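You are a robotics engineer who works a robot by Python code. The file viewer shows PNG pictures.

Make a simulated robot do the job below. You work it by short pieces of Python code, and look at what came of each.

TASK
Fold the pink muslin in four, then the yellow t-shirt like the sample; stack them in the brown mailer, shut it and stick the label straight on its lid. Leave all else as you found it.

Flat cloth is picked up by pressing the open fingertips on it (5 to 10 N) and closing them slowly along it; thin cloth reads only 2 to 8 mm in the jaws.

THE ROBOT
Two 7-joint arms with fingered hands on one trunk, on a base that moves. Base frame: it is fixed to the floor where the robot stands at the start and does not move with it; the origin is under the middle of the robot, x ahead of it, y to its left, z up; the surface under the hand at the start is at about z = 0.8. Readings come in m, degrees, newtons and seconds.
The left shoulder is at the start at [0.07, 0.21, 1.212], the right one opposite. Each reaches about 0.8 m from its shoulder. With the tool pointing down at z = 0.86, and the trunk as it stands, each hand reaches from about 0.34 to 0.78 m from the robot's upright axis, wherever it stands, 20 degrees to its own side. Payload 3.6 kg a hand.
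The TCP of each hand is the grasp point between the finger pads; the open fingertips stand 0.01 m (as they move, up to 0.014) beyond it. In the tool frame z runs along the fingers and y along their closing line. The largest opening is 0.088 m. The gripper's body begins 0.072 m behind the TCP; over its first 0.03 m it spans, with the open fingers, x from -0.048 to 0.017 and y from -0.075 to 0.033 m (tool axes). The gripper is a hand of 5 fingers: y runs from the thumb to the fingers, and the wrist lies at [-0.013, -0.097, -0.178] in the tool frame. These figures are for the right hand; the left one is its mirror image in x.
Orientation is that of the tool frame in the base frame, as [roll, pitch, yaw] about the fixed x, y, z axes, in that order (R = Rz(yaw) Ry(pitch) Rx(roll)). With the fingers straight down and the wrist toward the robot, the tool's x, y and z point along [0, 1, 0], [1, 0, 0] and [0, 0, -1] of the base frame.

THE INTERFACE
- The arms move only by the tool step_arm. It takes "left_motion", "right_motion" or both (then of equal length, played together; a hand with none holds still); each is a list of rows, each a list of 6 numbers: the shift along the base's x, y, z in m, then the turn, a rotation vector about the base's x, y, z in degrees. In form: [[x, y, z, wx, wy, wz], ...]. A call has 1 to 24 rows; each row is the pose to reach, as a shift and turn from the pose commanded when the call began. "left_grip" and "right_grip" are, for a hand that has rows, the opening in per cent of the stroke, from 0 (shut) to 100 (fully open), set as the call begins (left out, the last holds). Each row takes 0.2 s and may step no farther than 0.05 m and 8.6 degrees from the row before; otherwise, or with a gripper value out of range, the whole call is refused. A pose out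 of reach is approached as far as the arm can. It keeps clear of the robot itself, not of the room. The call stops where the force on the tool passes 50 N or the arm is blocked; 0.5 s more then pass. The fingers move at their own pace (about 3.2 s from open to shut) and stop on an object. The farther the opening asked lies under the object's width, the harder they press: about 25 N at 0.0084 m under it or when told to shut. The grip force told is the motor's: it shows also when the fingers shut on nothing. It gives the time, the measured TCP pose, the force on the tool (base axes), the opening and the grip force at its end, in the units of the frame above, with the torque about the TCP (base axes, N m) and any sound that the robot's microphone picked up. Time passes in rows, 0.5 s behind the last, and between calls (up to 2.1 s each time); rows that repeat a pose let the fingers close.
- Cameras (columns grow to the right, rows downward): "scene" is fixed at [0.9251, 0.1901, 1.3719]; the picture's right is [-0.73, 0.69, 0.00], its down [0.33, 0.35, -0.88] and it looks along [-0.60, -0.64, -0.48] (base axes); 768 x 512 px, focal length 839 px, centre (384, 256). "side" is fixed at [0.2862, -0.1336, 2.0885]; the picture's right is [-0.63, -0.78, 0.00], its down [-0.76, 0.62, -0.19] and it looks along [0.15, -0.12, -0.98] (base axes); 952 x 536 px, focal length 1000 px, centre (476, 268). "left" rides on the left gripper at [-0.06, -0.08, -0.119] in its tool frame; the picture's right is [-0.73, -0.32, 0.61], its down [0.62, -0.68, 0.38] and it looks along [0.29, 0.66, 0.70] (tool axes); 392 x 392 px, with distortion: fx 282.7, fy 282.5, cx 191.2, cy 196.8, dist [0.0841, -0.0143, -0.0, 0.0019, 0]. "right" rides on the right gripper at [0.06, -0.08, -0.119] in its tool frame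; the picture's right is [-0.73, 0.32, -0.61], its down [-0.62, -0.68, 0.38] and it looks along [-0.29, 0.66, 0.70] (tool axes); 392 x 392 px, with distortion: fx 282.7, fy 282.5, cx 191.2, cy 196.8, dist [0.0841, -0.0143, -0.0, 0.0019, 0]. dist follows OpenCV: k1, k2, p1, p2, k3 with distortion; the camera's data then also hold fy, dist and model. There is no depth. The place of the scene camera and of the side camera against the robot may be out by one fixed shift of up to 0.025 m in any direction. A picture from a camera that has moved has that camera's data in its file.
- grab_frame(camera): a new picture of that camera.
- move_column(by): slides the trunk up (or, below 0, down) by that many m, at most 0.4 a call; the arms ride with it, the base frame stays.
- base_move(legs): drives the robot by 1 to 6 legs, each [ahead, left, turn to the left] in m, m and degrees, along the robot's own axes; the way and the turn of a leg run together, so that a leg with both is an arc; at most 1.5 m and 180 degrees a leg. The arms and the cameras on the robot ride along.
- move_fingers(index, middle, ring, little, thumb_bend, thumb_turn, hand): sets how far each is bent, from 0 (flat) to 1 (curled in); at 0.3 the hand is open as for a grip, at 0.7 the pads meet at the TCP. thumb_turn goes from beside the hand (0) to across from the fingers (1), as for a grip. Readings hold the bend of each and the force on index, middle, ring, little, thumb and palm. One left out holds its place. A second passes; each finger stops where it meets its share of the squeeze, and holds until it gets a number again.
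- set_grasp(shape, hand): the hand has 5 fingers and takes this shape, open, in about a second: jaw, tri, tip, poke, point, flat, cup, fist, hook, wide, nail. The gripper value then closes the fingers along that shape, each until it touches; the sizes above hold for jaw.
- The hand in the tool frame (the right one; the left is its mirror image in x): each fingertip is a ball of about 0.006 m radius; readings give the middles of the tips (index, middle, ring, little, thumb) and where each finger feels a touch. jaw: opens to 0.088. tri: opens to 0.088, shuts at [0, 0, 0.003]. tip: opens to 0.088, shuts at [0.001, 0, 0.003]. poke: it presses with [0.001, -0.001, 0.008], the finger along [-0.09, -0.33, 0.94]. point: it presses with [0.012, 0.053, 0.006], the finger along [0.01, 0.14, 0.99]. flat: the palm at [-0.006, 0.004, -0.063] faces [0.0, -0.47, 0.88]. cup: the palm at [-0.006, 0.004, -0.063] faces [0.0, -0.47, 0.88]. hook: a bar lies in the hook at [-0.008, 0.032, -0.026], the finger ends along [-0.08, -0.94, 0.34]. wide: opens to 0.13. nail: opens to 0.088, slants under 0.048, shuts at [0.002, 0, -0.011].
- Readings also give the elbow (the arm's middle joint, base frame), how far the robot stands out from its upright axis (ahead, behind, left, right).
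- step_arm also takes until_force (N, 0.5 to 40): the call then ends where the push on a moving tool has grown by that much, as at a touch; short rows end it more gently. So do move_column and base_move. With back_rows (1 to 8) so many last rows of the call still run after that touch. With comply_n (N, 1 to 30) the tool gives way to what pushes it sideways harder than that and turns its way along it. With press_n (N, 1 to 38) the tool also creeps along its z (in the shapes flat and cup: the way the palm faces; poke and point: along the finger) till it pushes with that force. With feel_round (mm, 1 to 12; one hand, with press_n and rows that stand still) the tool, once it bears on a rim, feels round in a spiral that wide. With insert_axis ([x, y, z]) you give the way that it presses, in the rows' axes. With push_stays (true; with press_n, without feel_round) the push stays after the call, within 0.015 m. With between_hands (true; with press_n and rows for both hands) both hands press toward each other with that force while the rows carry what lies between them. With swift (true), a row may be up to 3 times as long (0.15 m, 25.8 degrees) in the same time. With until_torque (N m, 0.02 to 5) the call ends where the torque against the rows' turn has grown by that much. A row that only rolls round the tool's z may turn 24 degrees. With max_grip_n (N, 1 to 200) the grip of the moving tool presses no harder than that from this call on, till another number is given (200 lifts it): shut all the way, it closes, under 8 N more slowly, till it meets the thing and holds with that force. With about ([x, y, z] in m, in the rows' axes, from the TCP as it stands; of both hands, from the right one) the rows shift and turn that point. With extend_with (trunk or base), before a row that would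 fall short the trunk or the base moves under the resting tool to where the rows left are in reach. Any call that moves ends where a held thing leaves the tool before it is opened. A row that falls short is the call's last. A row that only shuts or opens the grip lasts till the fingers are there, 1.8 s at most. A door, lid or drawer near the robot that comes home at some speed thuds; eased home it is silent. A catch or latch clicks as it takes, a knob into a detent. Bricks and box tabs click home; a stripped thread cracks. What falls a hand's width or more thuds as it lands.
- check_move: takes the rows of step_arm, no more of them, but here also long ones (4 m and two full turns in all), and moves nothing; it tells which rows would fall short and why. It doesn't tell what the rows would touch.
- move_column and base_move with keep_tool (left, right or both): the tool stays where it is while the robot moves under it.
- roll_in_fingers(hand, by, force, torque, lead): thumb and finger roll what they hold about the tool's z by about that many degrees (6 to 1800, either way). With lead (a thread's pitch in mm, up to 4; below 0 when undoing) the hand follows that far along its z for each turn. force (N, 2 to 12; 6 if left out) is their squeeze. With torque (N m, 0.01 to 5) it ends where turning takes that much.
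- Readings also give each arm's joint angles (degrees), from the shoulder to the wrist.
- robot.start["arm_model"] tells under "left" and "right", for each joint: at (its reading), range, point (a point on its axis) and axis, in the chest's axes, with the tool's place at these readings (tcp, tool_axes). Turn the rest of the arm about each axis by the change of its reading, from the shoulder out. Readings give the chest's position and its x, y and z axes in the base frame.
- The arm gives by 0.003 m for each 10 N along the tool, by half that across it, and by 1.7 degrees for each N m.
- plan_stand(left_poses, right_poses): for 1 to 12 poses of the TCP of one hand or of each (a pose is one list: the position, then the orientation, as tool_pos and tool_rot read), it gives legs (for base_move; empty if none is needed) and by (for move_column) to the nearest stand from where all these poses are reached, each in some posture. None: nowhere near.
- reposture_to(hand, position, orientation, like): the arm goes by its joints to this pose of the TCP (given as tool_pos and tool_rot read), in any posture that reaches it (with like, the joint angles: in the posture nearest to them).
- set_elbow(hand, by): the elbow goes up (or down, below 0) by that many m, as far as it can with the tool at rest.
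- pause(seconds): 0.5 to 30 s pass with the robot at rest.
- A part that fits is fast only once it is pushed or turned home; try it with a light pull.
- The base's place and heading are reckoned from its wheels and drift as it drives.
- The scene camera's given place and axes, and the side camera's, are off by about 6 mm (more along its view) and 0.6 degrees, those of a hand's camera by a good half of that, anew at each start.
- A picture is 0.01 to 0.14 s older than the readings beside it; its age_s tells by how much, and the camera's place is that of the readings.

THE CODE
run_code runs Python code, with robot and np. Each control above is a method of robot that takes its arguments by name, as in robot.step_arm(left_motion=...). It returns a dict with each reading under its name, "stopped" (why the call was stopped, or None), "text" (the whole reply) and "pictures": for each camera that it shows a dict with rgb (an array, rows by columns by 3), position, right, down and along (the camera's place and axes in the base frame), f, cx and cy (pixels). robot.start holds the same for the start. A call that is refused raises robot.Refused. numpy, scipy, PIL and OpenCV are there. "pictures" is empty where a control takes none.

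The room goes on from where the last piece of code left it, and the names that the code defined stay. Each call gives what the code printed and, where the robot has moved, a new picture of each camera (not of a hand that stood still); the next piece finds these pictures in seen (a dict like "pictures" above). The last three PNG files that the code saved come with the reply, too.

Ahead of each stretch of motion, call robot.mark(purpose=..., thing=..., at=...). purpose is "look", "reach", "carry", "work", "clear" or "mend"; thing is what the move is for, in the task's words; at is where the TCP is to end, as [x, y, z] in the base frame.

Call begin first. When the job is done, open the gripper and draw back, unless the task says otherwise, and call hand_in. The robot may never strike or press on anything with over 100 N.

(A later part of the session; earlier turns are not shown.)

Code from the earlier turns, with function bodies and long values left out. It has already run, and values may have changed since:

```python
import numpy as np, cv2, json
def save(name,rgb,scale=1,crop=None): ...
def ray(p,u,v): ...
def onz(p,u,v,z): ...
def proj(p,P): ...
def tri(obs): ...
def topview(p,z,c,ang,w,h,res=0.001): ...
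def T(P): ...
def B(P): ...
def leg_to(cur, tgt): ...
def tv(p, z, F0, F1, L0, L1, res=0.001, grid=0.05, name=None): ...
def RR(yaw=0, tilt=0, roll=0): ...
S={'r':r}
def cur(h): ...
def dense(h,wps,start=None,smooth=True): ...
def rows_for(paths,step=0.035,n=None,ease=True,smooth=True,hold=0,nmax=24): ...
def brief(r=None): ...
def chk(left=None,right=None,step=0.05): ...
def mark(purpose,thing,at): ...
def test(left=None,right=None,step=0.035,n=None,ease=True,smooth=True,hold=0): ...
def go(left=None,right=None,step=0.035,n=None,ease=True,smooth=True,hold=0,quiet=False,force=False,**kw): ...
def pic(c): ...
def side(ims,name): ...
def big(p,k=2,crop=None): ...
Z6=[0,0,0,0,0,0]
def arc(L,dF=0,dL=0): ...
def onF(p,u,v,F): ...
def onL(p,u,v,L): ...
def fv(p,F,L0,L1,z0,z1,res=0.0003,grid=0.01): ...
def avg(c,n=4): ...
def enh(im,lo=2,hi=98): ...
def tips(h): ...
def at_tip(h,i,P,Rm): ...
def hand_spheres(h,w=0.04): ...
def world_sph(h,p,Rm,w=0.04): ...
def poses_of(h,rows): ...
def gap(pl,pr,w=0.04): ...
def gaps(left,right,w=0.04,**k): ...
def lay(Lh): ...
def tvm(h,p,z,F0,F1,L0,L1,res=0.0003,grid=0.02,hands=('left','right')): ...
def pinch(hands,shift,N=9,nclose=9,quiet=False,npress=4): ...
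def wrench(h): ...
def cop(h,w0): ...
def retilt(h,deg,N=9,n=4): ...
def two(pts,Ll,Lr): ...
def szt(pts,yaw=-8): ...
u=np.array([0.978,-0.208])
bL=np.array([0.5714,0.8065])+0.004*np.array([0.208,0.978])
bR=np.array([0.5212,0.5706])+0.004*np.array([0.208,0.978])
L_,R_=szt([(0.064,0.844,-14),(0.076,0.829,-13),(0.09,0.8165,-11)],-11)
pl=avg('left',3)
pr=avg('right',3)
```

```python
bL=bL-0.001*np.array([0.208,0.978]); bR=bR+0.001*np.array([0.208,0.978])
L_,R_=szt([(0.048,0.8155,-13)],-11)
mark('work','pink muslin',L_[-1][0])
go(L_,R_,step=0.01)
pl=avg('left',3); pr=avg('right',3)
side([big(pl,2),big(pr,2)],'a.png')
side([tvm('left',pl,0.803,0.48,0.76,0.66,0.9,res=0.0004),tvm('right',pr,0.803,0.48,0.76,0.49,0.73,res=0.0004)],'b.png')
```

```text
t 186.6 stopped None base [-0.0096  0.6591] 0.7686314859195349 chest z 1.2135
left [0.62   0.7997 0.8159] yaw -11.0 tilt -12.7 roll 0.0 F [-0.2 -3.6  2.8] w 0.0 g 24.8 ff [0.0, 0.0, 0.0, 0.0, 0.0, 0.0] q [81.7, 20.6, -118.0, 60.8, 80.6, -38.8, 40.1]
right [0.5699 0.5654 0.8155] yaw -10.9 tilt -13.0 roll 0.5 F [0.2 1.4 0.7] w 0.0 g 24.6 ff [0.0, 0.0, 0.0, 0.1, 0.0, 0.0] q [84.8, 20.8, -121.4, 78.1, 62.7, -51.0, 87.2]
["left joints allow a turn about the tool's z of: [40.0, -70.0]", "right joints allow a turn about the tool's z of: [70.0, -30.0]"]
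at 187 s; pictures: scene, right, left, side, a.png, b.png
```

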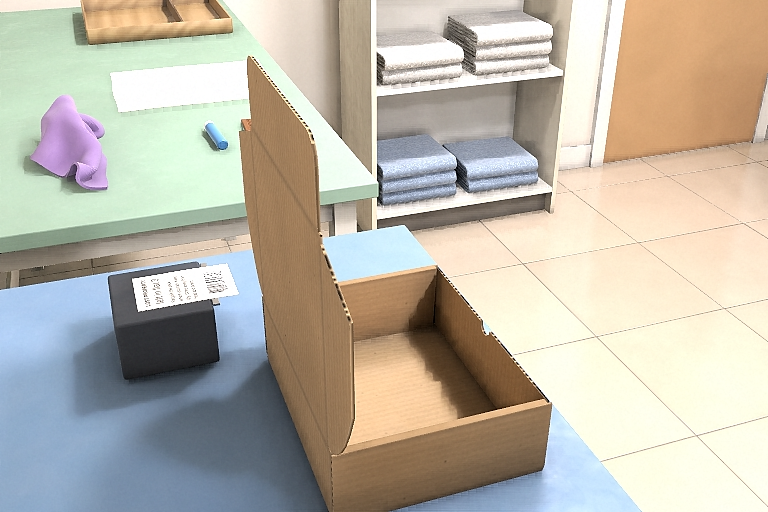

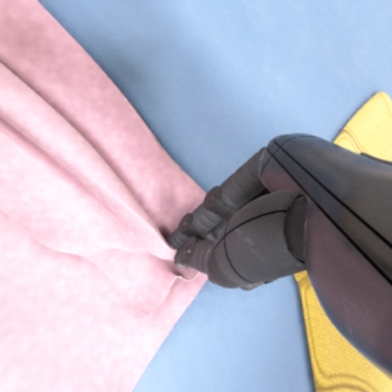

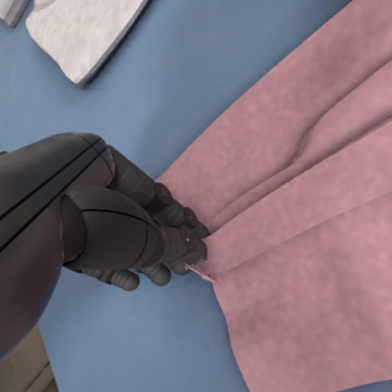

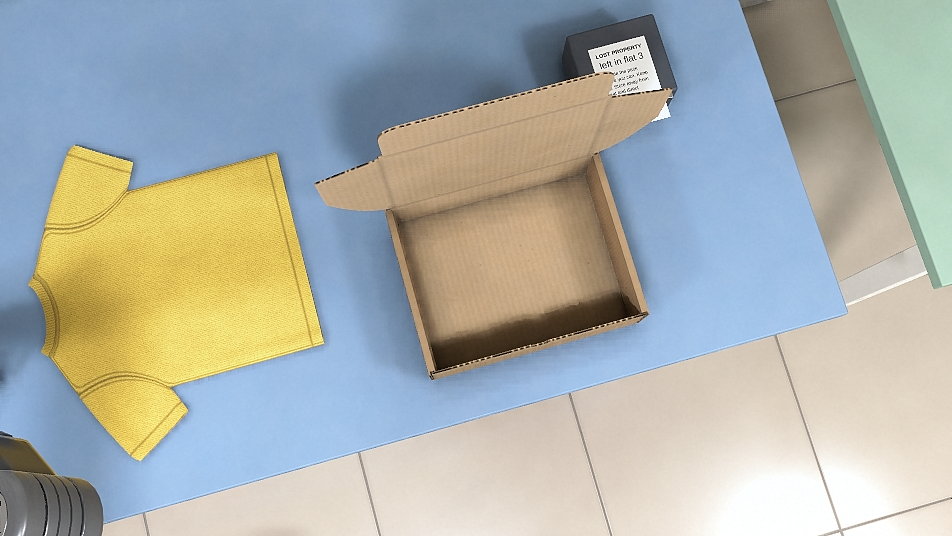

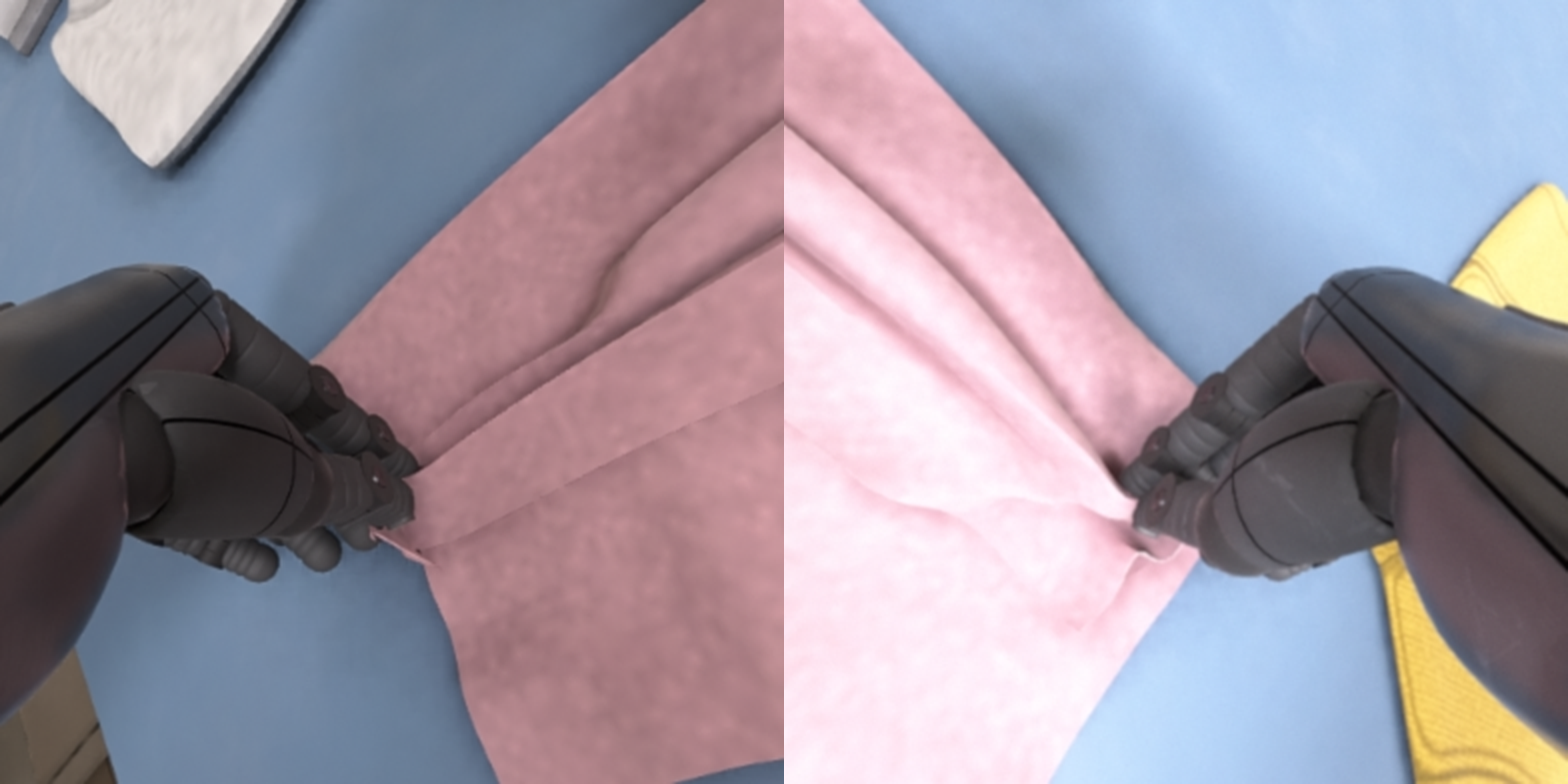

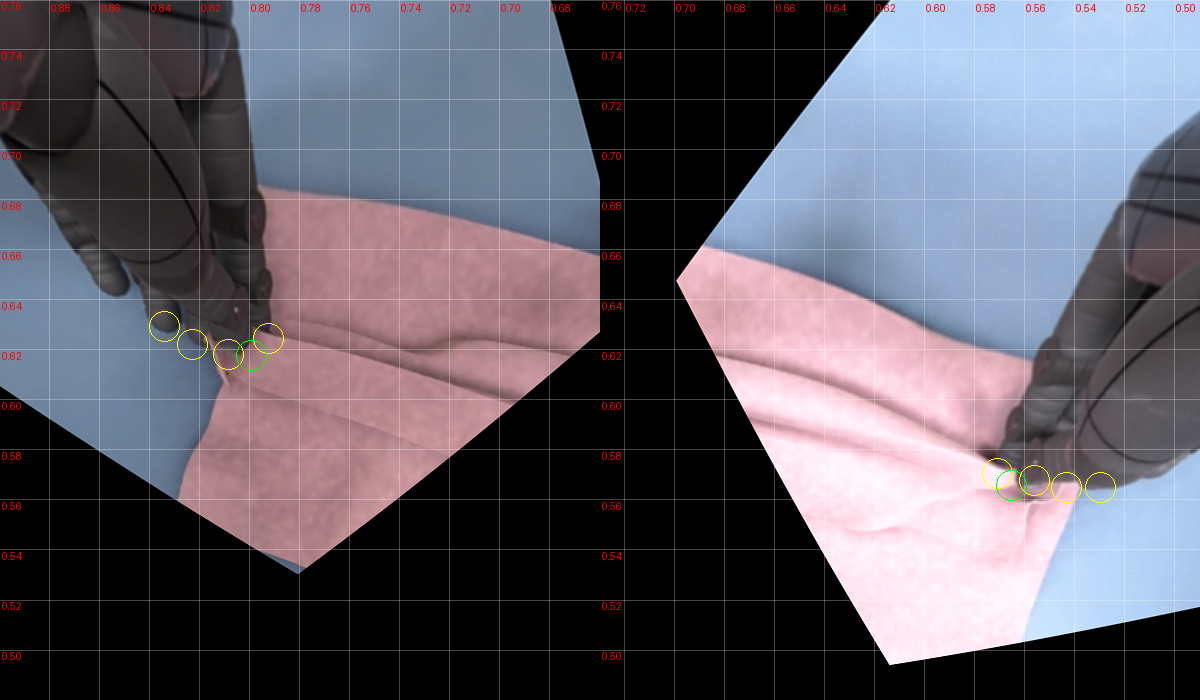

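```python
pL,_=cur('left'); pR,_=cur('right')
def rel(p,ds,z): return [p[0]+u[0]*ds,p[1]+u[1]*ds,z]
L_=[(rel(pL,0.001,0.8165),RR(-11,-12)),(rel(pL,0.006,0.826),RR(-11,-8)),(rel(pL,0.016,0.842),RR(-11,-1))]
R_=[(rel(pR,0.001,0.8165),RR(-11,-12)),(rel(pR,0.006,0.826),RR(-11,-8)),(rel(pR,0.016,0.842),RR(-11,-1))]
rows,ok,t=test(L_,R_,n=6); print(ok,t)
for k in rows: rows[k]=[Z6,Z6]+rows[k]
mark('clear','pink muslin',L_[-1][0])
S['r']=robot.step_arm(**rows,left_grip=43,right_grip=43); brief()
pl=avg('left',3); pr=avg('right',3)
side([big(pl,2),big(pr,2)],'a.png')
side([tvm('left',pl,0.803,0.48,0.76,0.66,0.9,res=0.0004),tvm('right',pr,0.803,0.48,0.76,0.49,0.73,res=0.0004)],'b.png')
```

```text
True ['every row is in reach']
t 189.6 stopped None base [-0.0096  0.6591] 0.7686314859195349 chest z 1.2157
left [0.6351 0.7975 0.8416] yaw -10.9 tilt -1.3 roll 0.1 F [-0.9 -0.8  0.1] w 0.0378 g 0.0 ff [0.0, 0.1, 0.0, 0.0, 0.1, 0.0] q [84.3, 25.1, -119.1, 70.8, 59.0, -33.1, 60.4]
right [0.5849 0.5619 0.8418] yaw -10.9 tilt -0.8 roll -0.2 F [-1.   0.  -0.1] w 0.0384 g 0.0 ff [0.1, 0.2, 0.1, 0.0, 0.1, 0.0] q [87.6, 22.0, -123.5, 85.8, 45.6, -55.1, 102.2]
["left joints allow a turn about the tool's z of: [10.0, -80.0]", "right joints allow a turn about the tool's z of: [80.0, -40.0]"]
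at 190 s; pictures: scene, right, left, side, a.png, b.png
```

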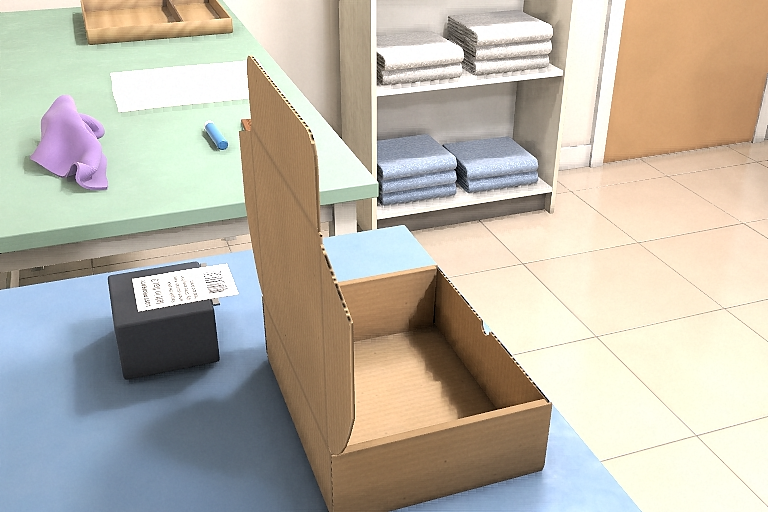

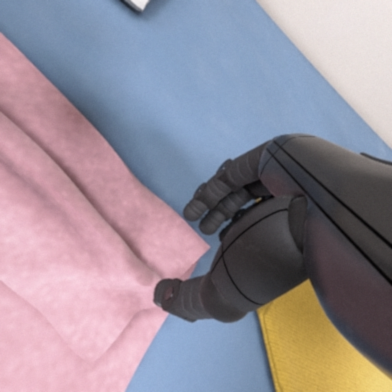

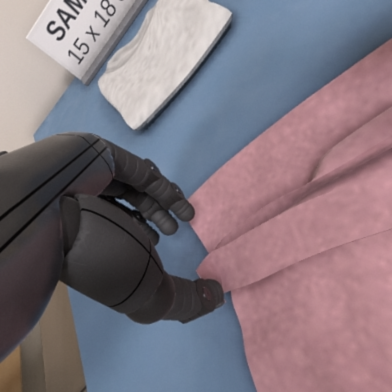

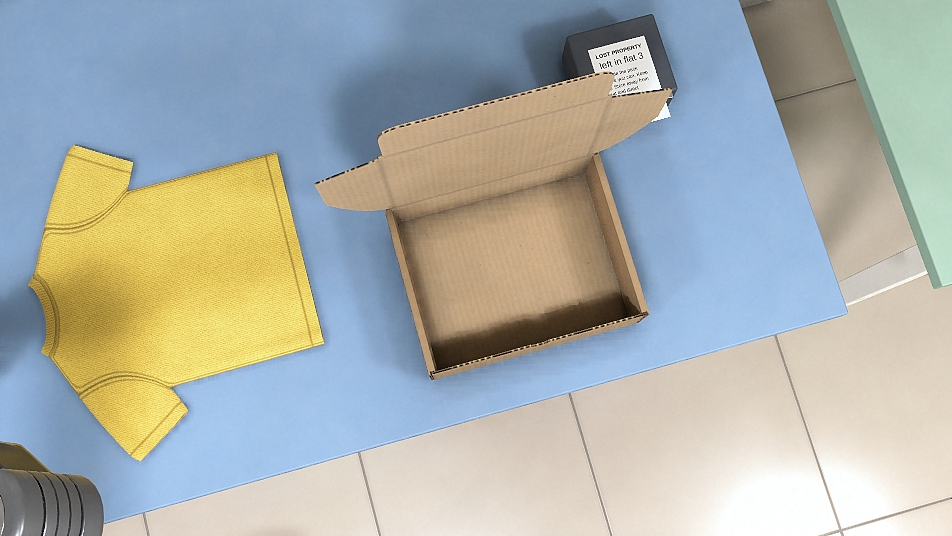

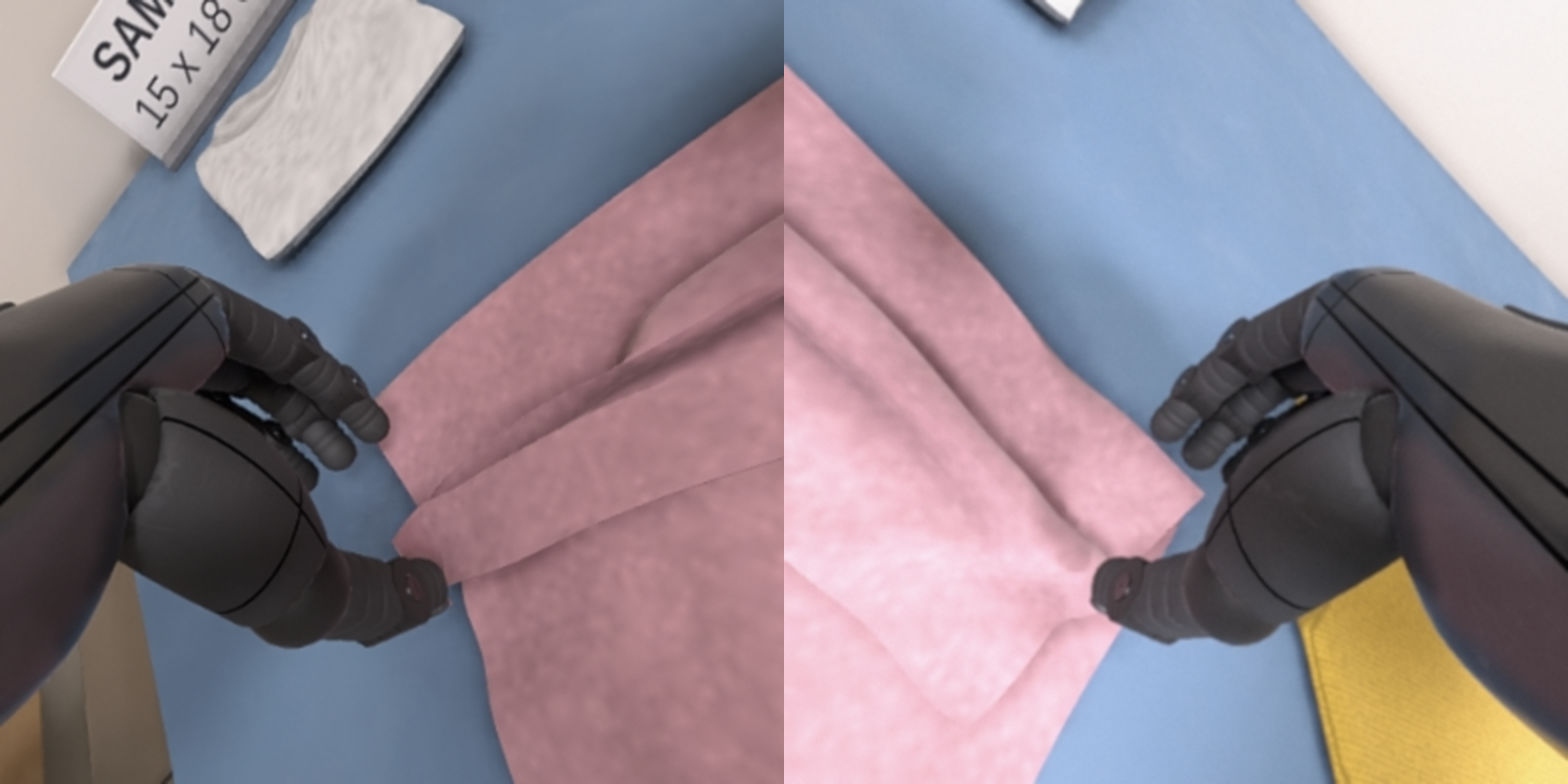

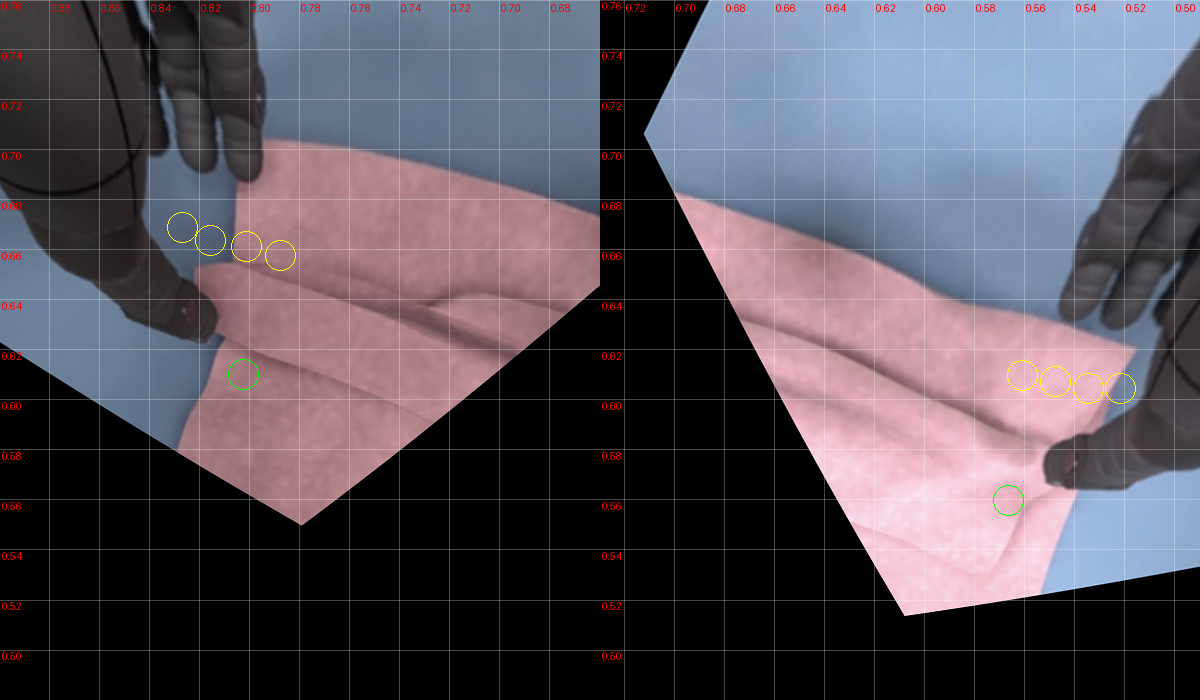

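```python
thL=np.array([0.623,0.780]); thR=np.array([0.552,0.588])
cL=thL+u*0.0255; cR=thR+u*0.028
L_=[(list(cL)+[0.836],RR(-12,0.5)),(list(cL)+[0.8135],RR(-12,0.5))]
R_=[(list(cR)+[0.836],RR(-12,0.5)),(list(cR)+[0.8135],RR(-12,0.5))]
print(test(L_,R_,0.015)[1:],min(gaps(L_,R_,w=0.088,step=0.015)))
mark('mend','pink muslin',L_[-1][0])
go(L_,R_,step=0.015,left_grip=43,right_grip=50,quiet=True)
S['r']=robot.step_arm(left_motion=[Z6]*3,right_motion=[Z6]*3,press_n=4); brief()
pl=avg('left',2); pr=avg('right',2)
side([big(pl,2),big(pr,2)],'a.png')
```

```text
(True, ['every row is in reach']) 0.033
t 191.9 stopped None base [-0.0096  0.6591] 0.7686314859195349 chest z 1.2147
left [0.6479 0.7741 0.8111] yaw -11.9 tilt 0.4 roll -0.2 F [0.8 0.  1.9] w 0.0378 g 0.0 ff [0.1, 0.2, 0.1, 0.1, 0.0, 0.0] q [79.8, 18.8, -119.8, 61.2, 58.2, -28.5, 60.8]
right [0.5796 0.5823 0.8108] yaw -12.1 tilt 0.4 roll -0.2 F [-0.8 -0.9  1.8] w 0.0435 g 0.1 ff [0.0, 0.0, 0.0, 0.1, 0.0, 0.0] q [83.2, 17.4, -123.8, 81.6, 41.9, -56.1, 107.0]
["left joints allow a turn about the tool's z of: [10.0, -70.0]", "right joints allow a turn about the tool's z of: [70.0, -50.0]"]
at 192 s; pictures: scene, right, left, side, a.png
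```

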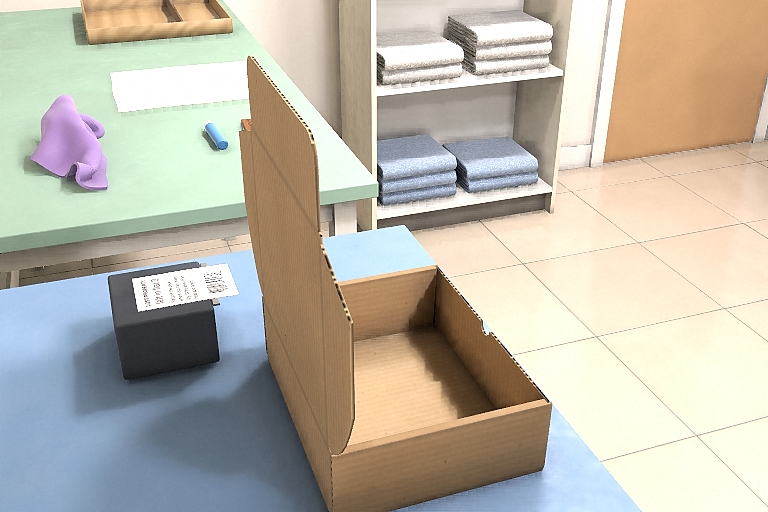

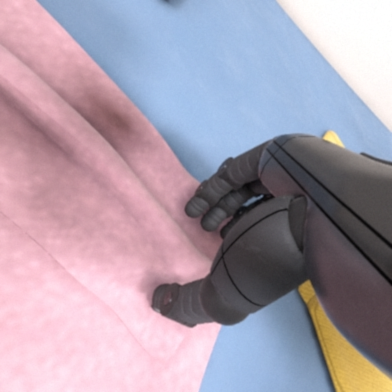

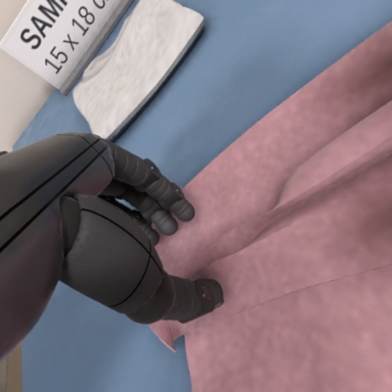

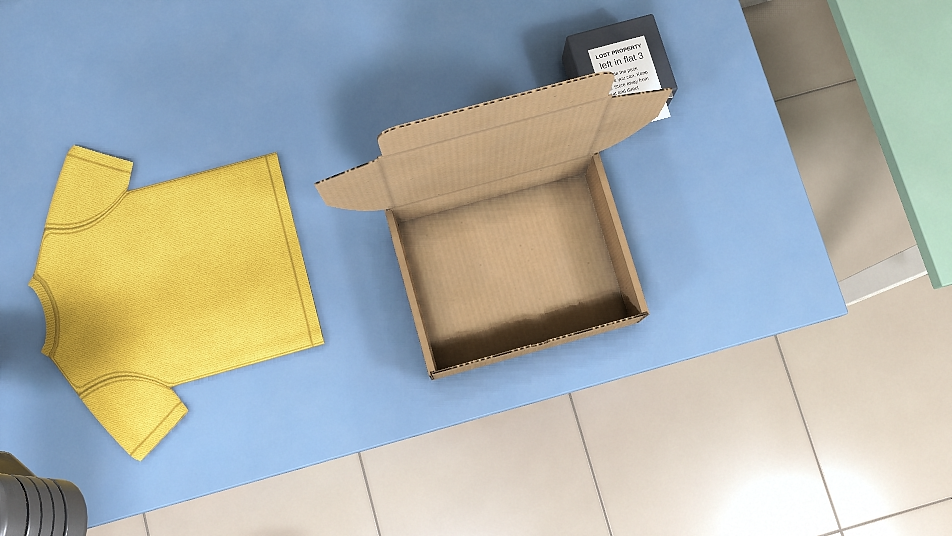

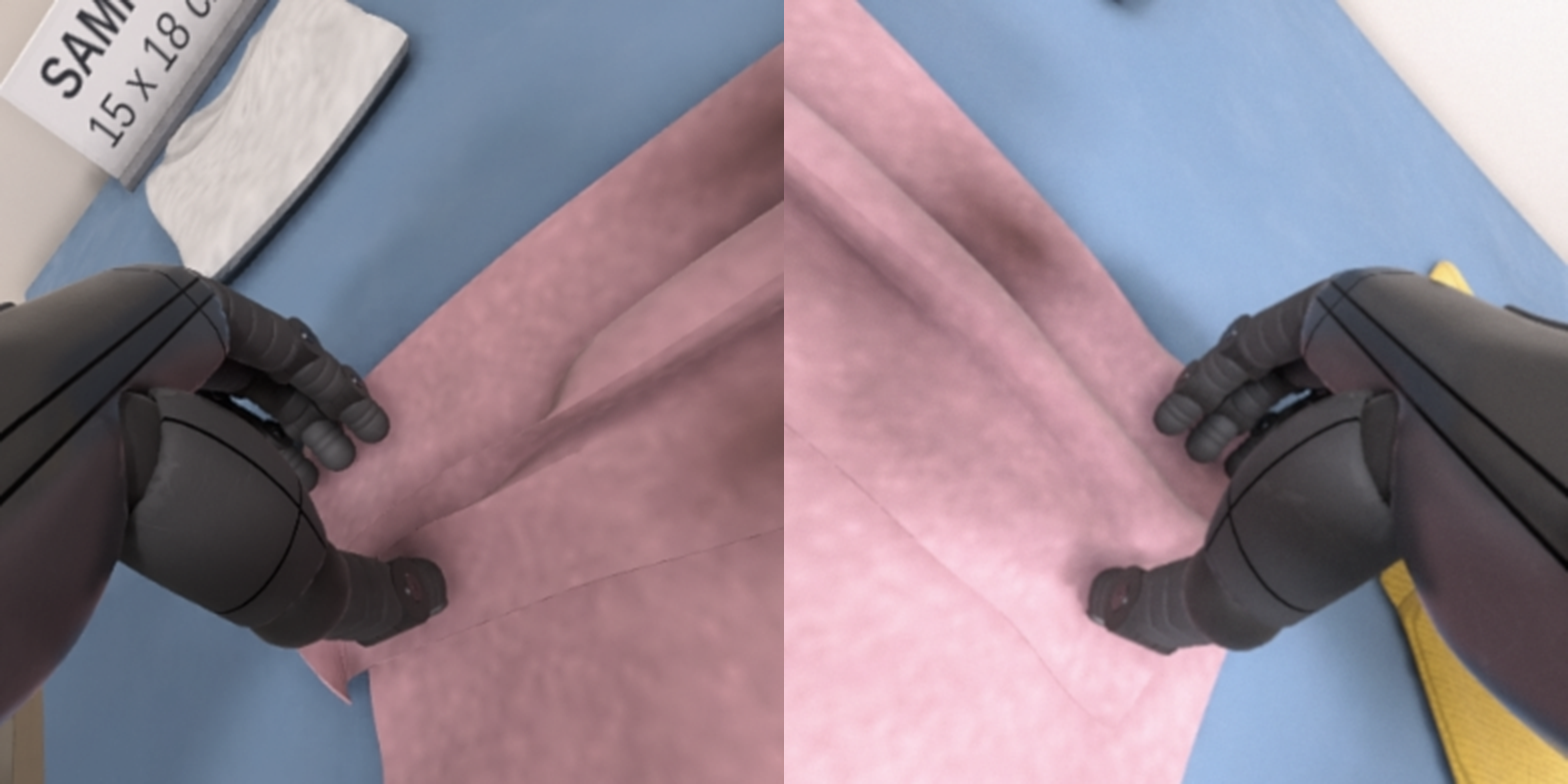

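```python
n=9
def sh(d): return [list(B(np.array([-u[0]*d*min(1,(i+1)/8),-u[1]*d*min(1,(i+1)/8),0])))+[0,0,0] for i in range(n)]
mark('mend','pink muslin',list(cL-u*0.025)+[0.81])
S['r']=robot.step_arm(left_motion=sh(0.025),right_motion=sh(0.022),left_grip=100,right_grip=100,press_n=4); brief()
pl=avg('left',2); pr=avg('right',2)
side([big(pl,2),big(pr,2)],'a.png')
side([tvm('left',pl,0.803,0.48,0.76,0.66,0.9,res=0.0004),tvm('right',pr,0.803,0.48,0.76,0.49,0.73,res=0.0004)],'b.png')
```

```text
t 194.1 stopped None base [-0.0095  0.659 ] 0.7686314859195349 chest z 1.2147
left [0.6247 0.7795 0.8094] yaw -11.9 tilt 1.0 roll -0.2 F [ 2.1 -0.2  5.9] w 0.0864 g 0.1 ff [0.0, 0.0, 0.1, 0.0, 0.0, 0.0] q [79.5, 23.4, -118.3, 70.1, 47.8, -31.5, 69.2]
right [0.5588 0.5867 0.8094] yaw -12.0 tilt 0.6 roll -0.2 F [ 0.3 -0.3  4.5] w 0.0861 g 0.0 ff [0.1, 0.0, 0.0, 0.0, 0.1, 0.0] q [82.8, 18.4, -123.7, 86.4, 39.0, -59.4, 110.4]
["left joints allow a turn about the tool's z of: [10.0, -80.0]", "right joints allow a turn about the tool's z of: [80.0, -60.0]"]
at 194 s; pictures: scene, right, left, side, a.png, b.png
```

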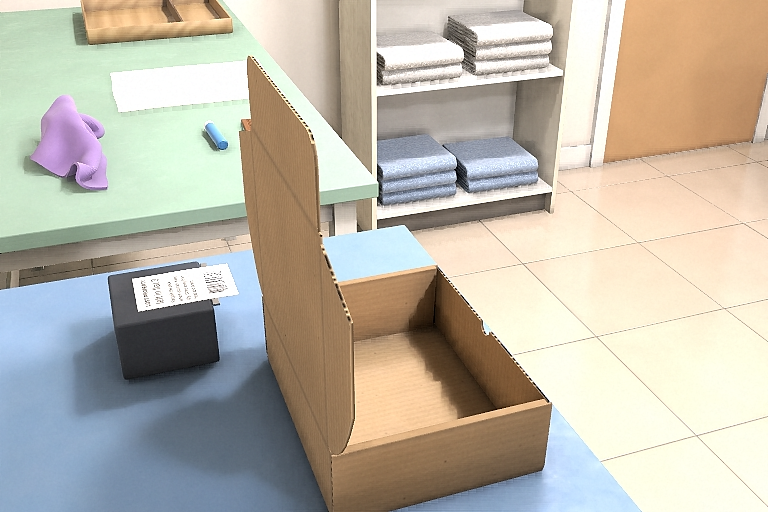

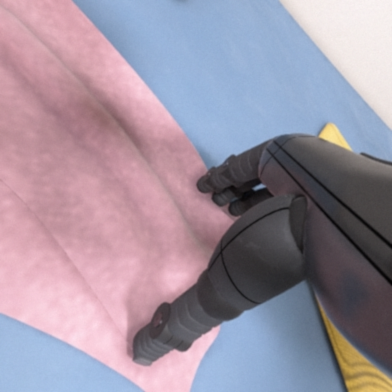

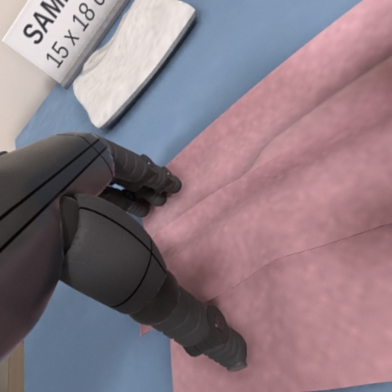

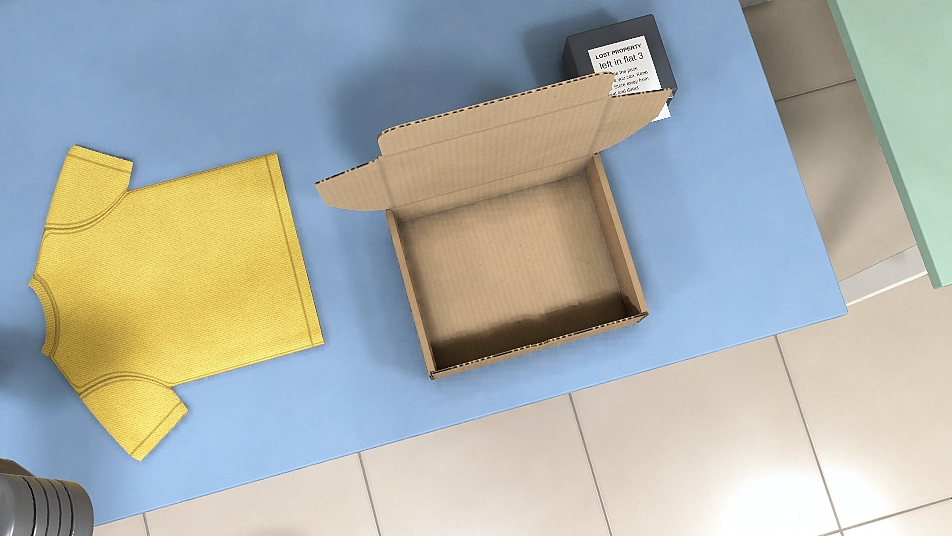

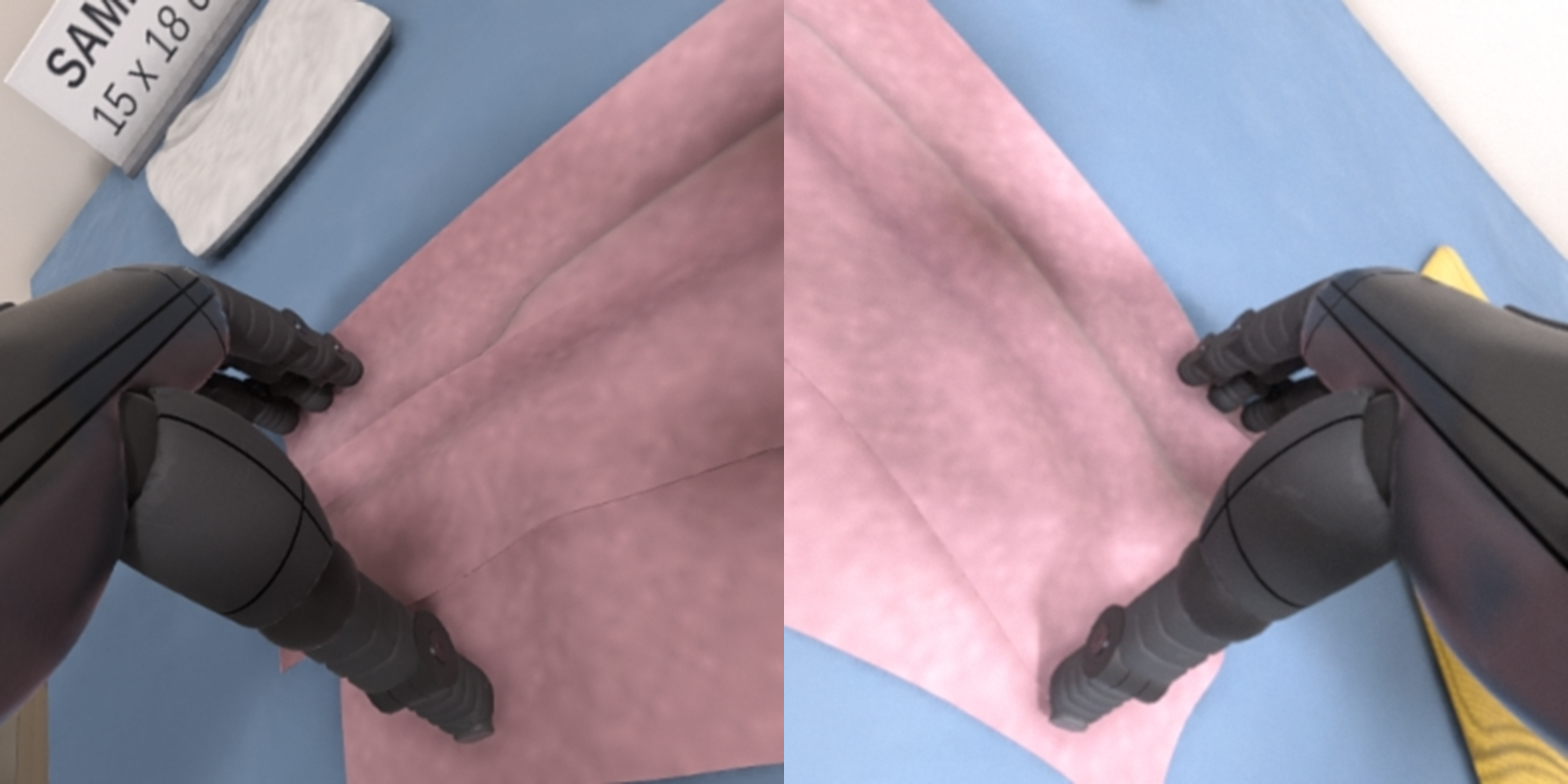

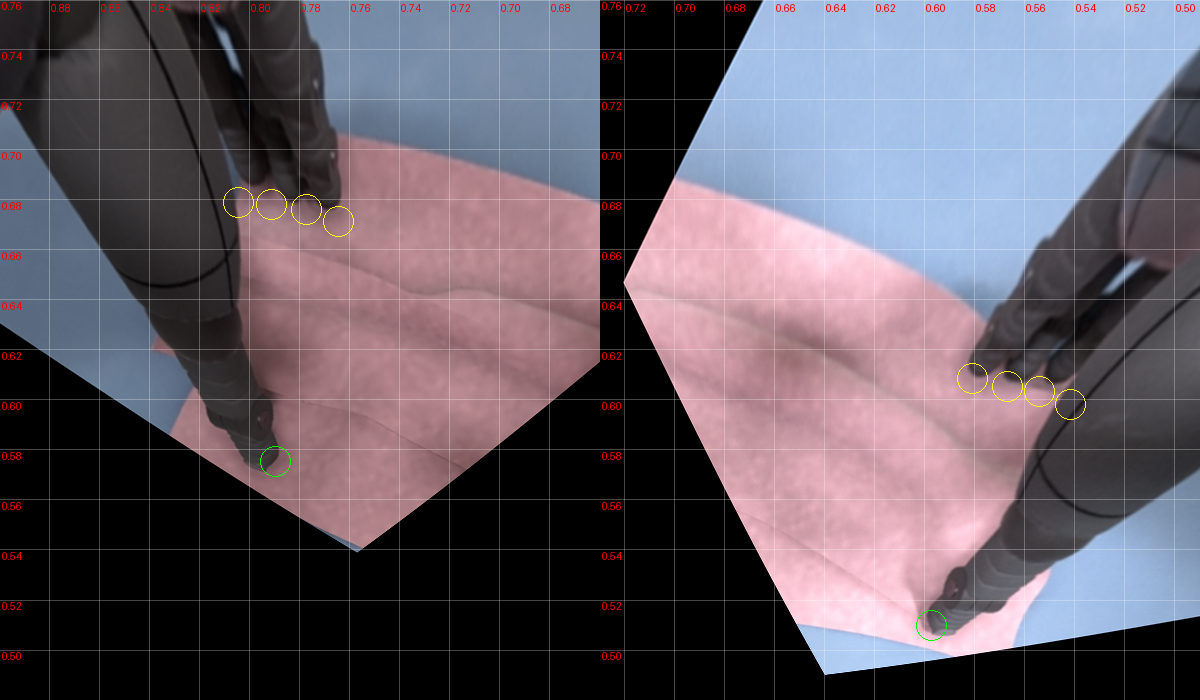

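```python
pL,_=cur('left'); pR,_=cur('right')
L_=[([pL[0],pL[1],0.835],RR(-12,0.5)),([0.615,0.825,0.90],RR(-10,0))]
R_=[([pR[0],pR[1],0.835],RR(-12,0.5)),([0.565,0.555,0.90],RR(-10,0))]
mark('clear','pink muslin',L_[-1][0])
rows,ok,t=test(L_,R_,0.03); print(ok,t)
r1={k:v[:2] for k,v in rows.items()}
go(L_,R_,step=0.03)
pl=avg('left',4); pr=avg('right',4)
side([big(pl,2),big(pr,2)],'a.png')
side([enh(tvm('left',pl,0.803,0.46,0.76,0.6,0.88,res=0.0004)),enh(tvm('right',pr,0.803,0.46,0.76,0.49,0.77,res=0.0004))],'b.png')
```

```text
True ['every row is in reach']
t 195.8 stopped None base [-0.0096  0.6591] 0.7686314859195349 chest z 1.2162
left [0.6139 0.8253 0.8973] yaw -10.2 tilt -0.4 roll 0.1 F [-0.2 -0.8  0.8] w 0.0864 g 0.0 ff [0.0, 0.0, 0.0, 0.1, 0.0, 0.1] q [91.8, 34.8, -118.8, 85.5, 57.0, -38.3, 63.0]
right [0.5647 0.5554 0.8984] yaw -10.2 tilt -0.1 roll 0.3 F [-0.3 -0.3 -0.5] w 0.0858 g 0.1 ff [0.0, 0.0, 0.1, 0.0, 0.0, 0.1] q [95.0, 27.8, -122.5, 98.3, 47.2, -60.1, 102.6]
["left joints allow a turn about the tool's z of: [10.0, -100.0]", "right joints allow a turn about the tool's z of: [80.0, -50.0]"]
at 196 s; pictures: scene, right, left, side, a.png, b.png
```

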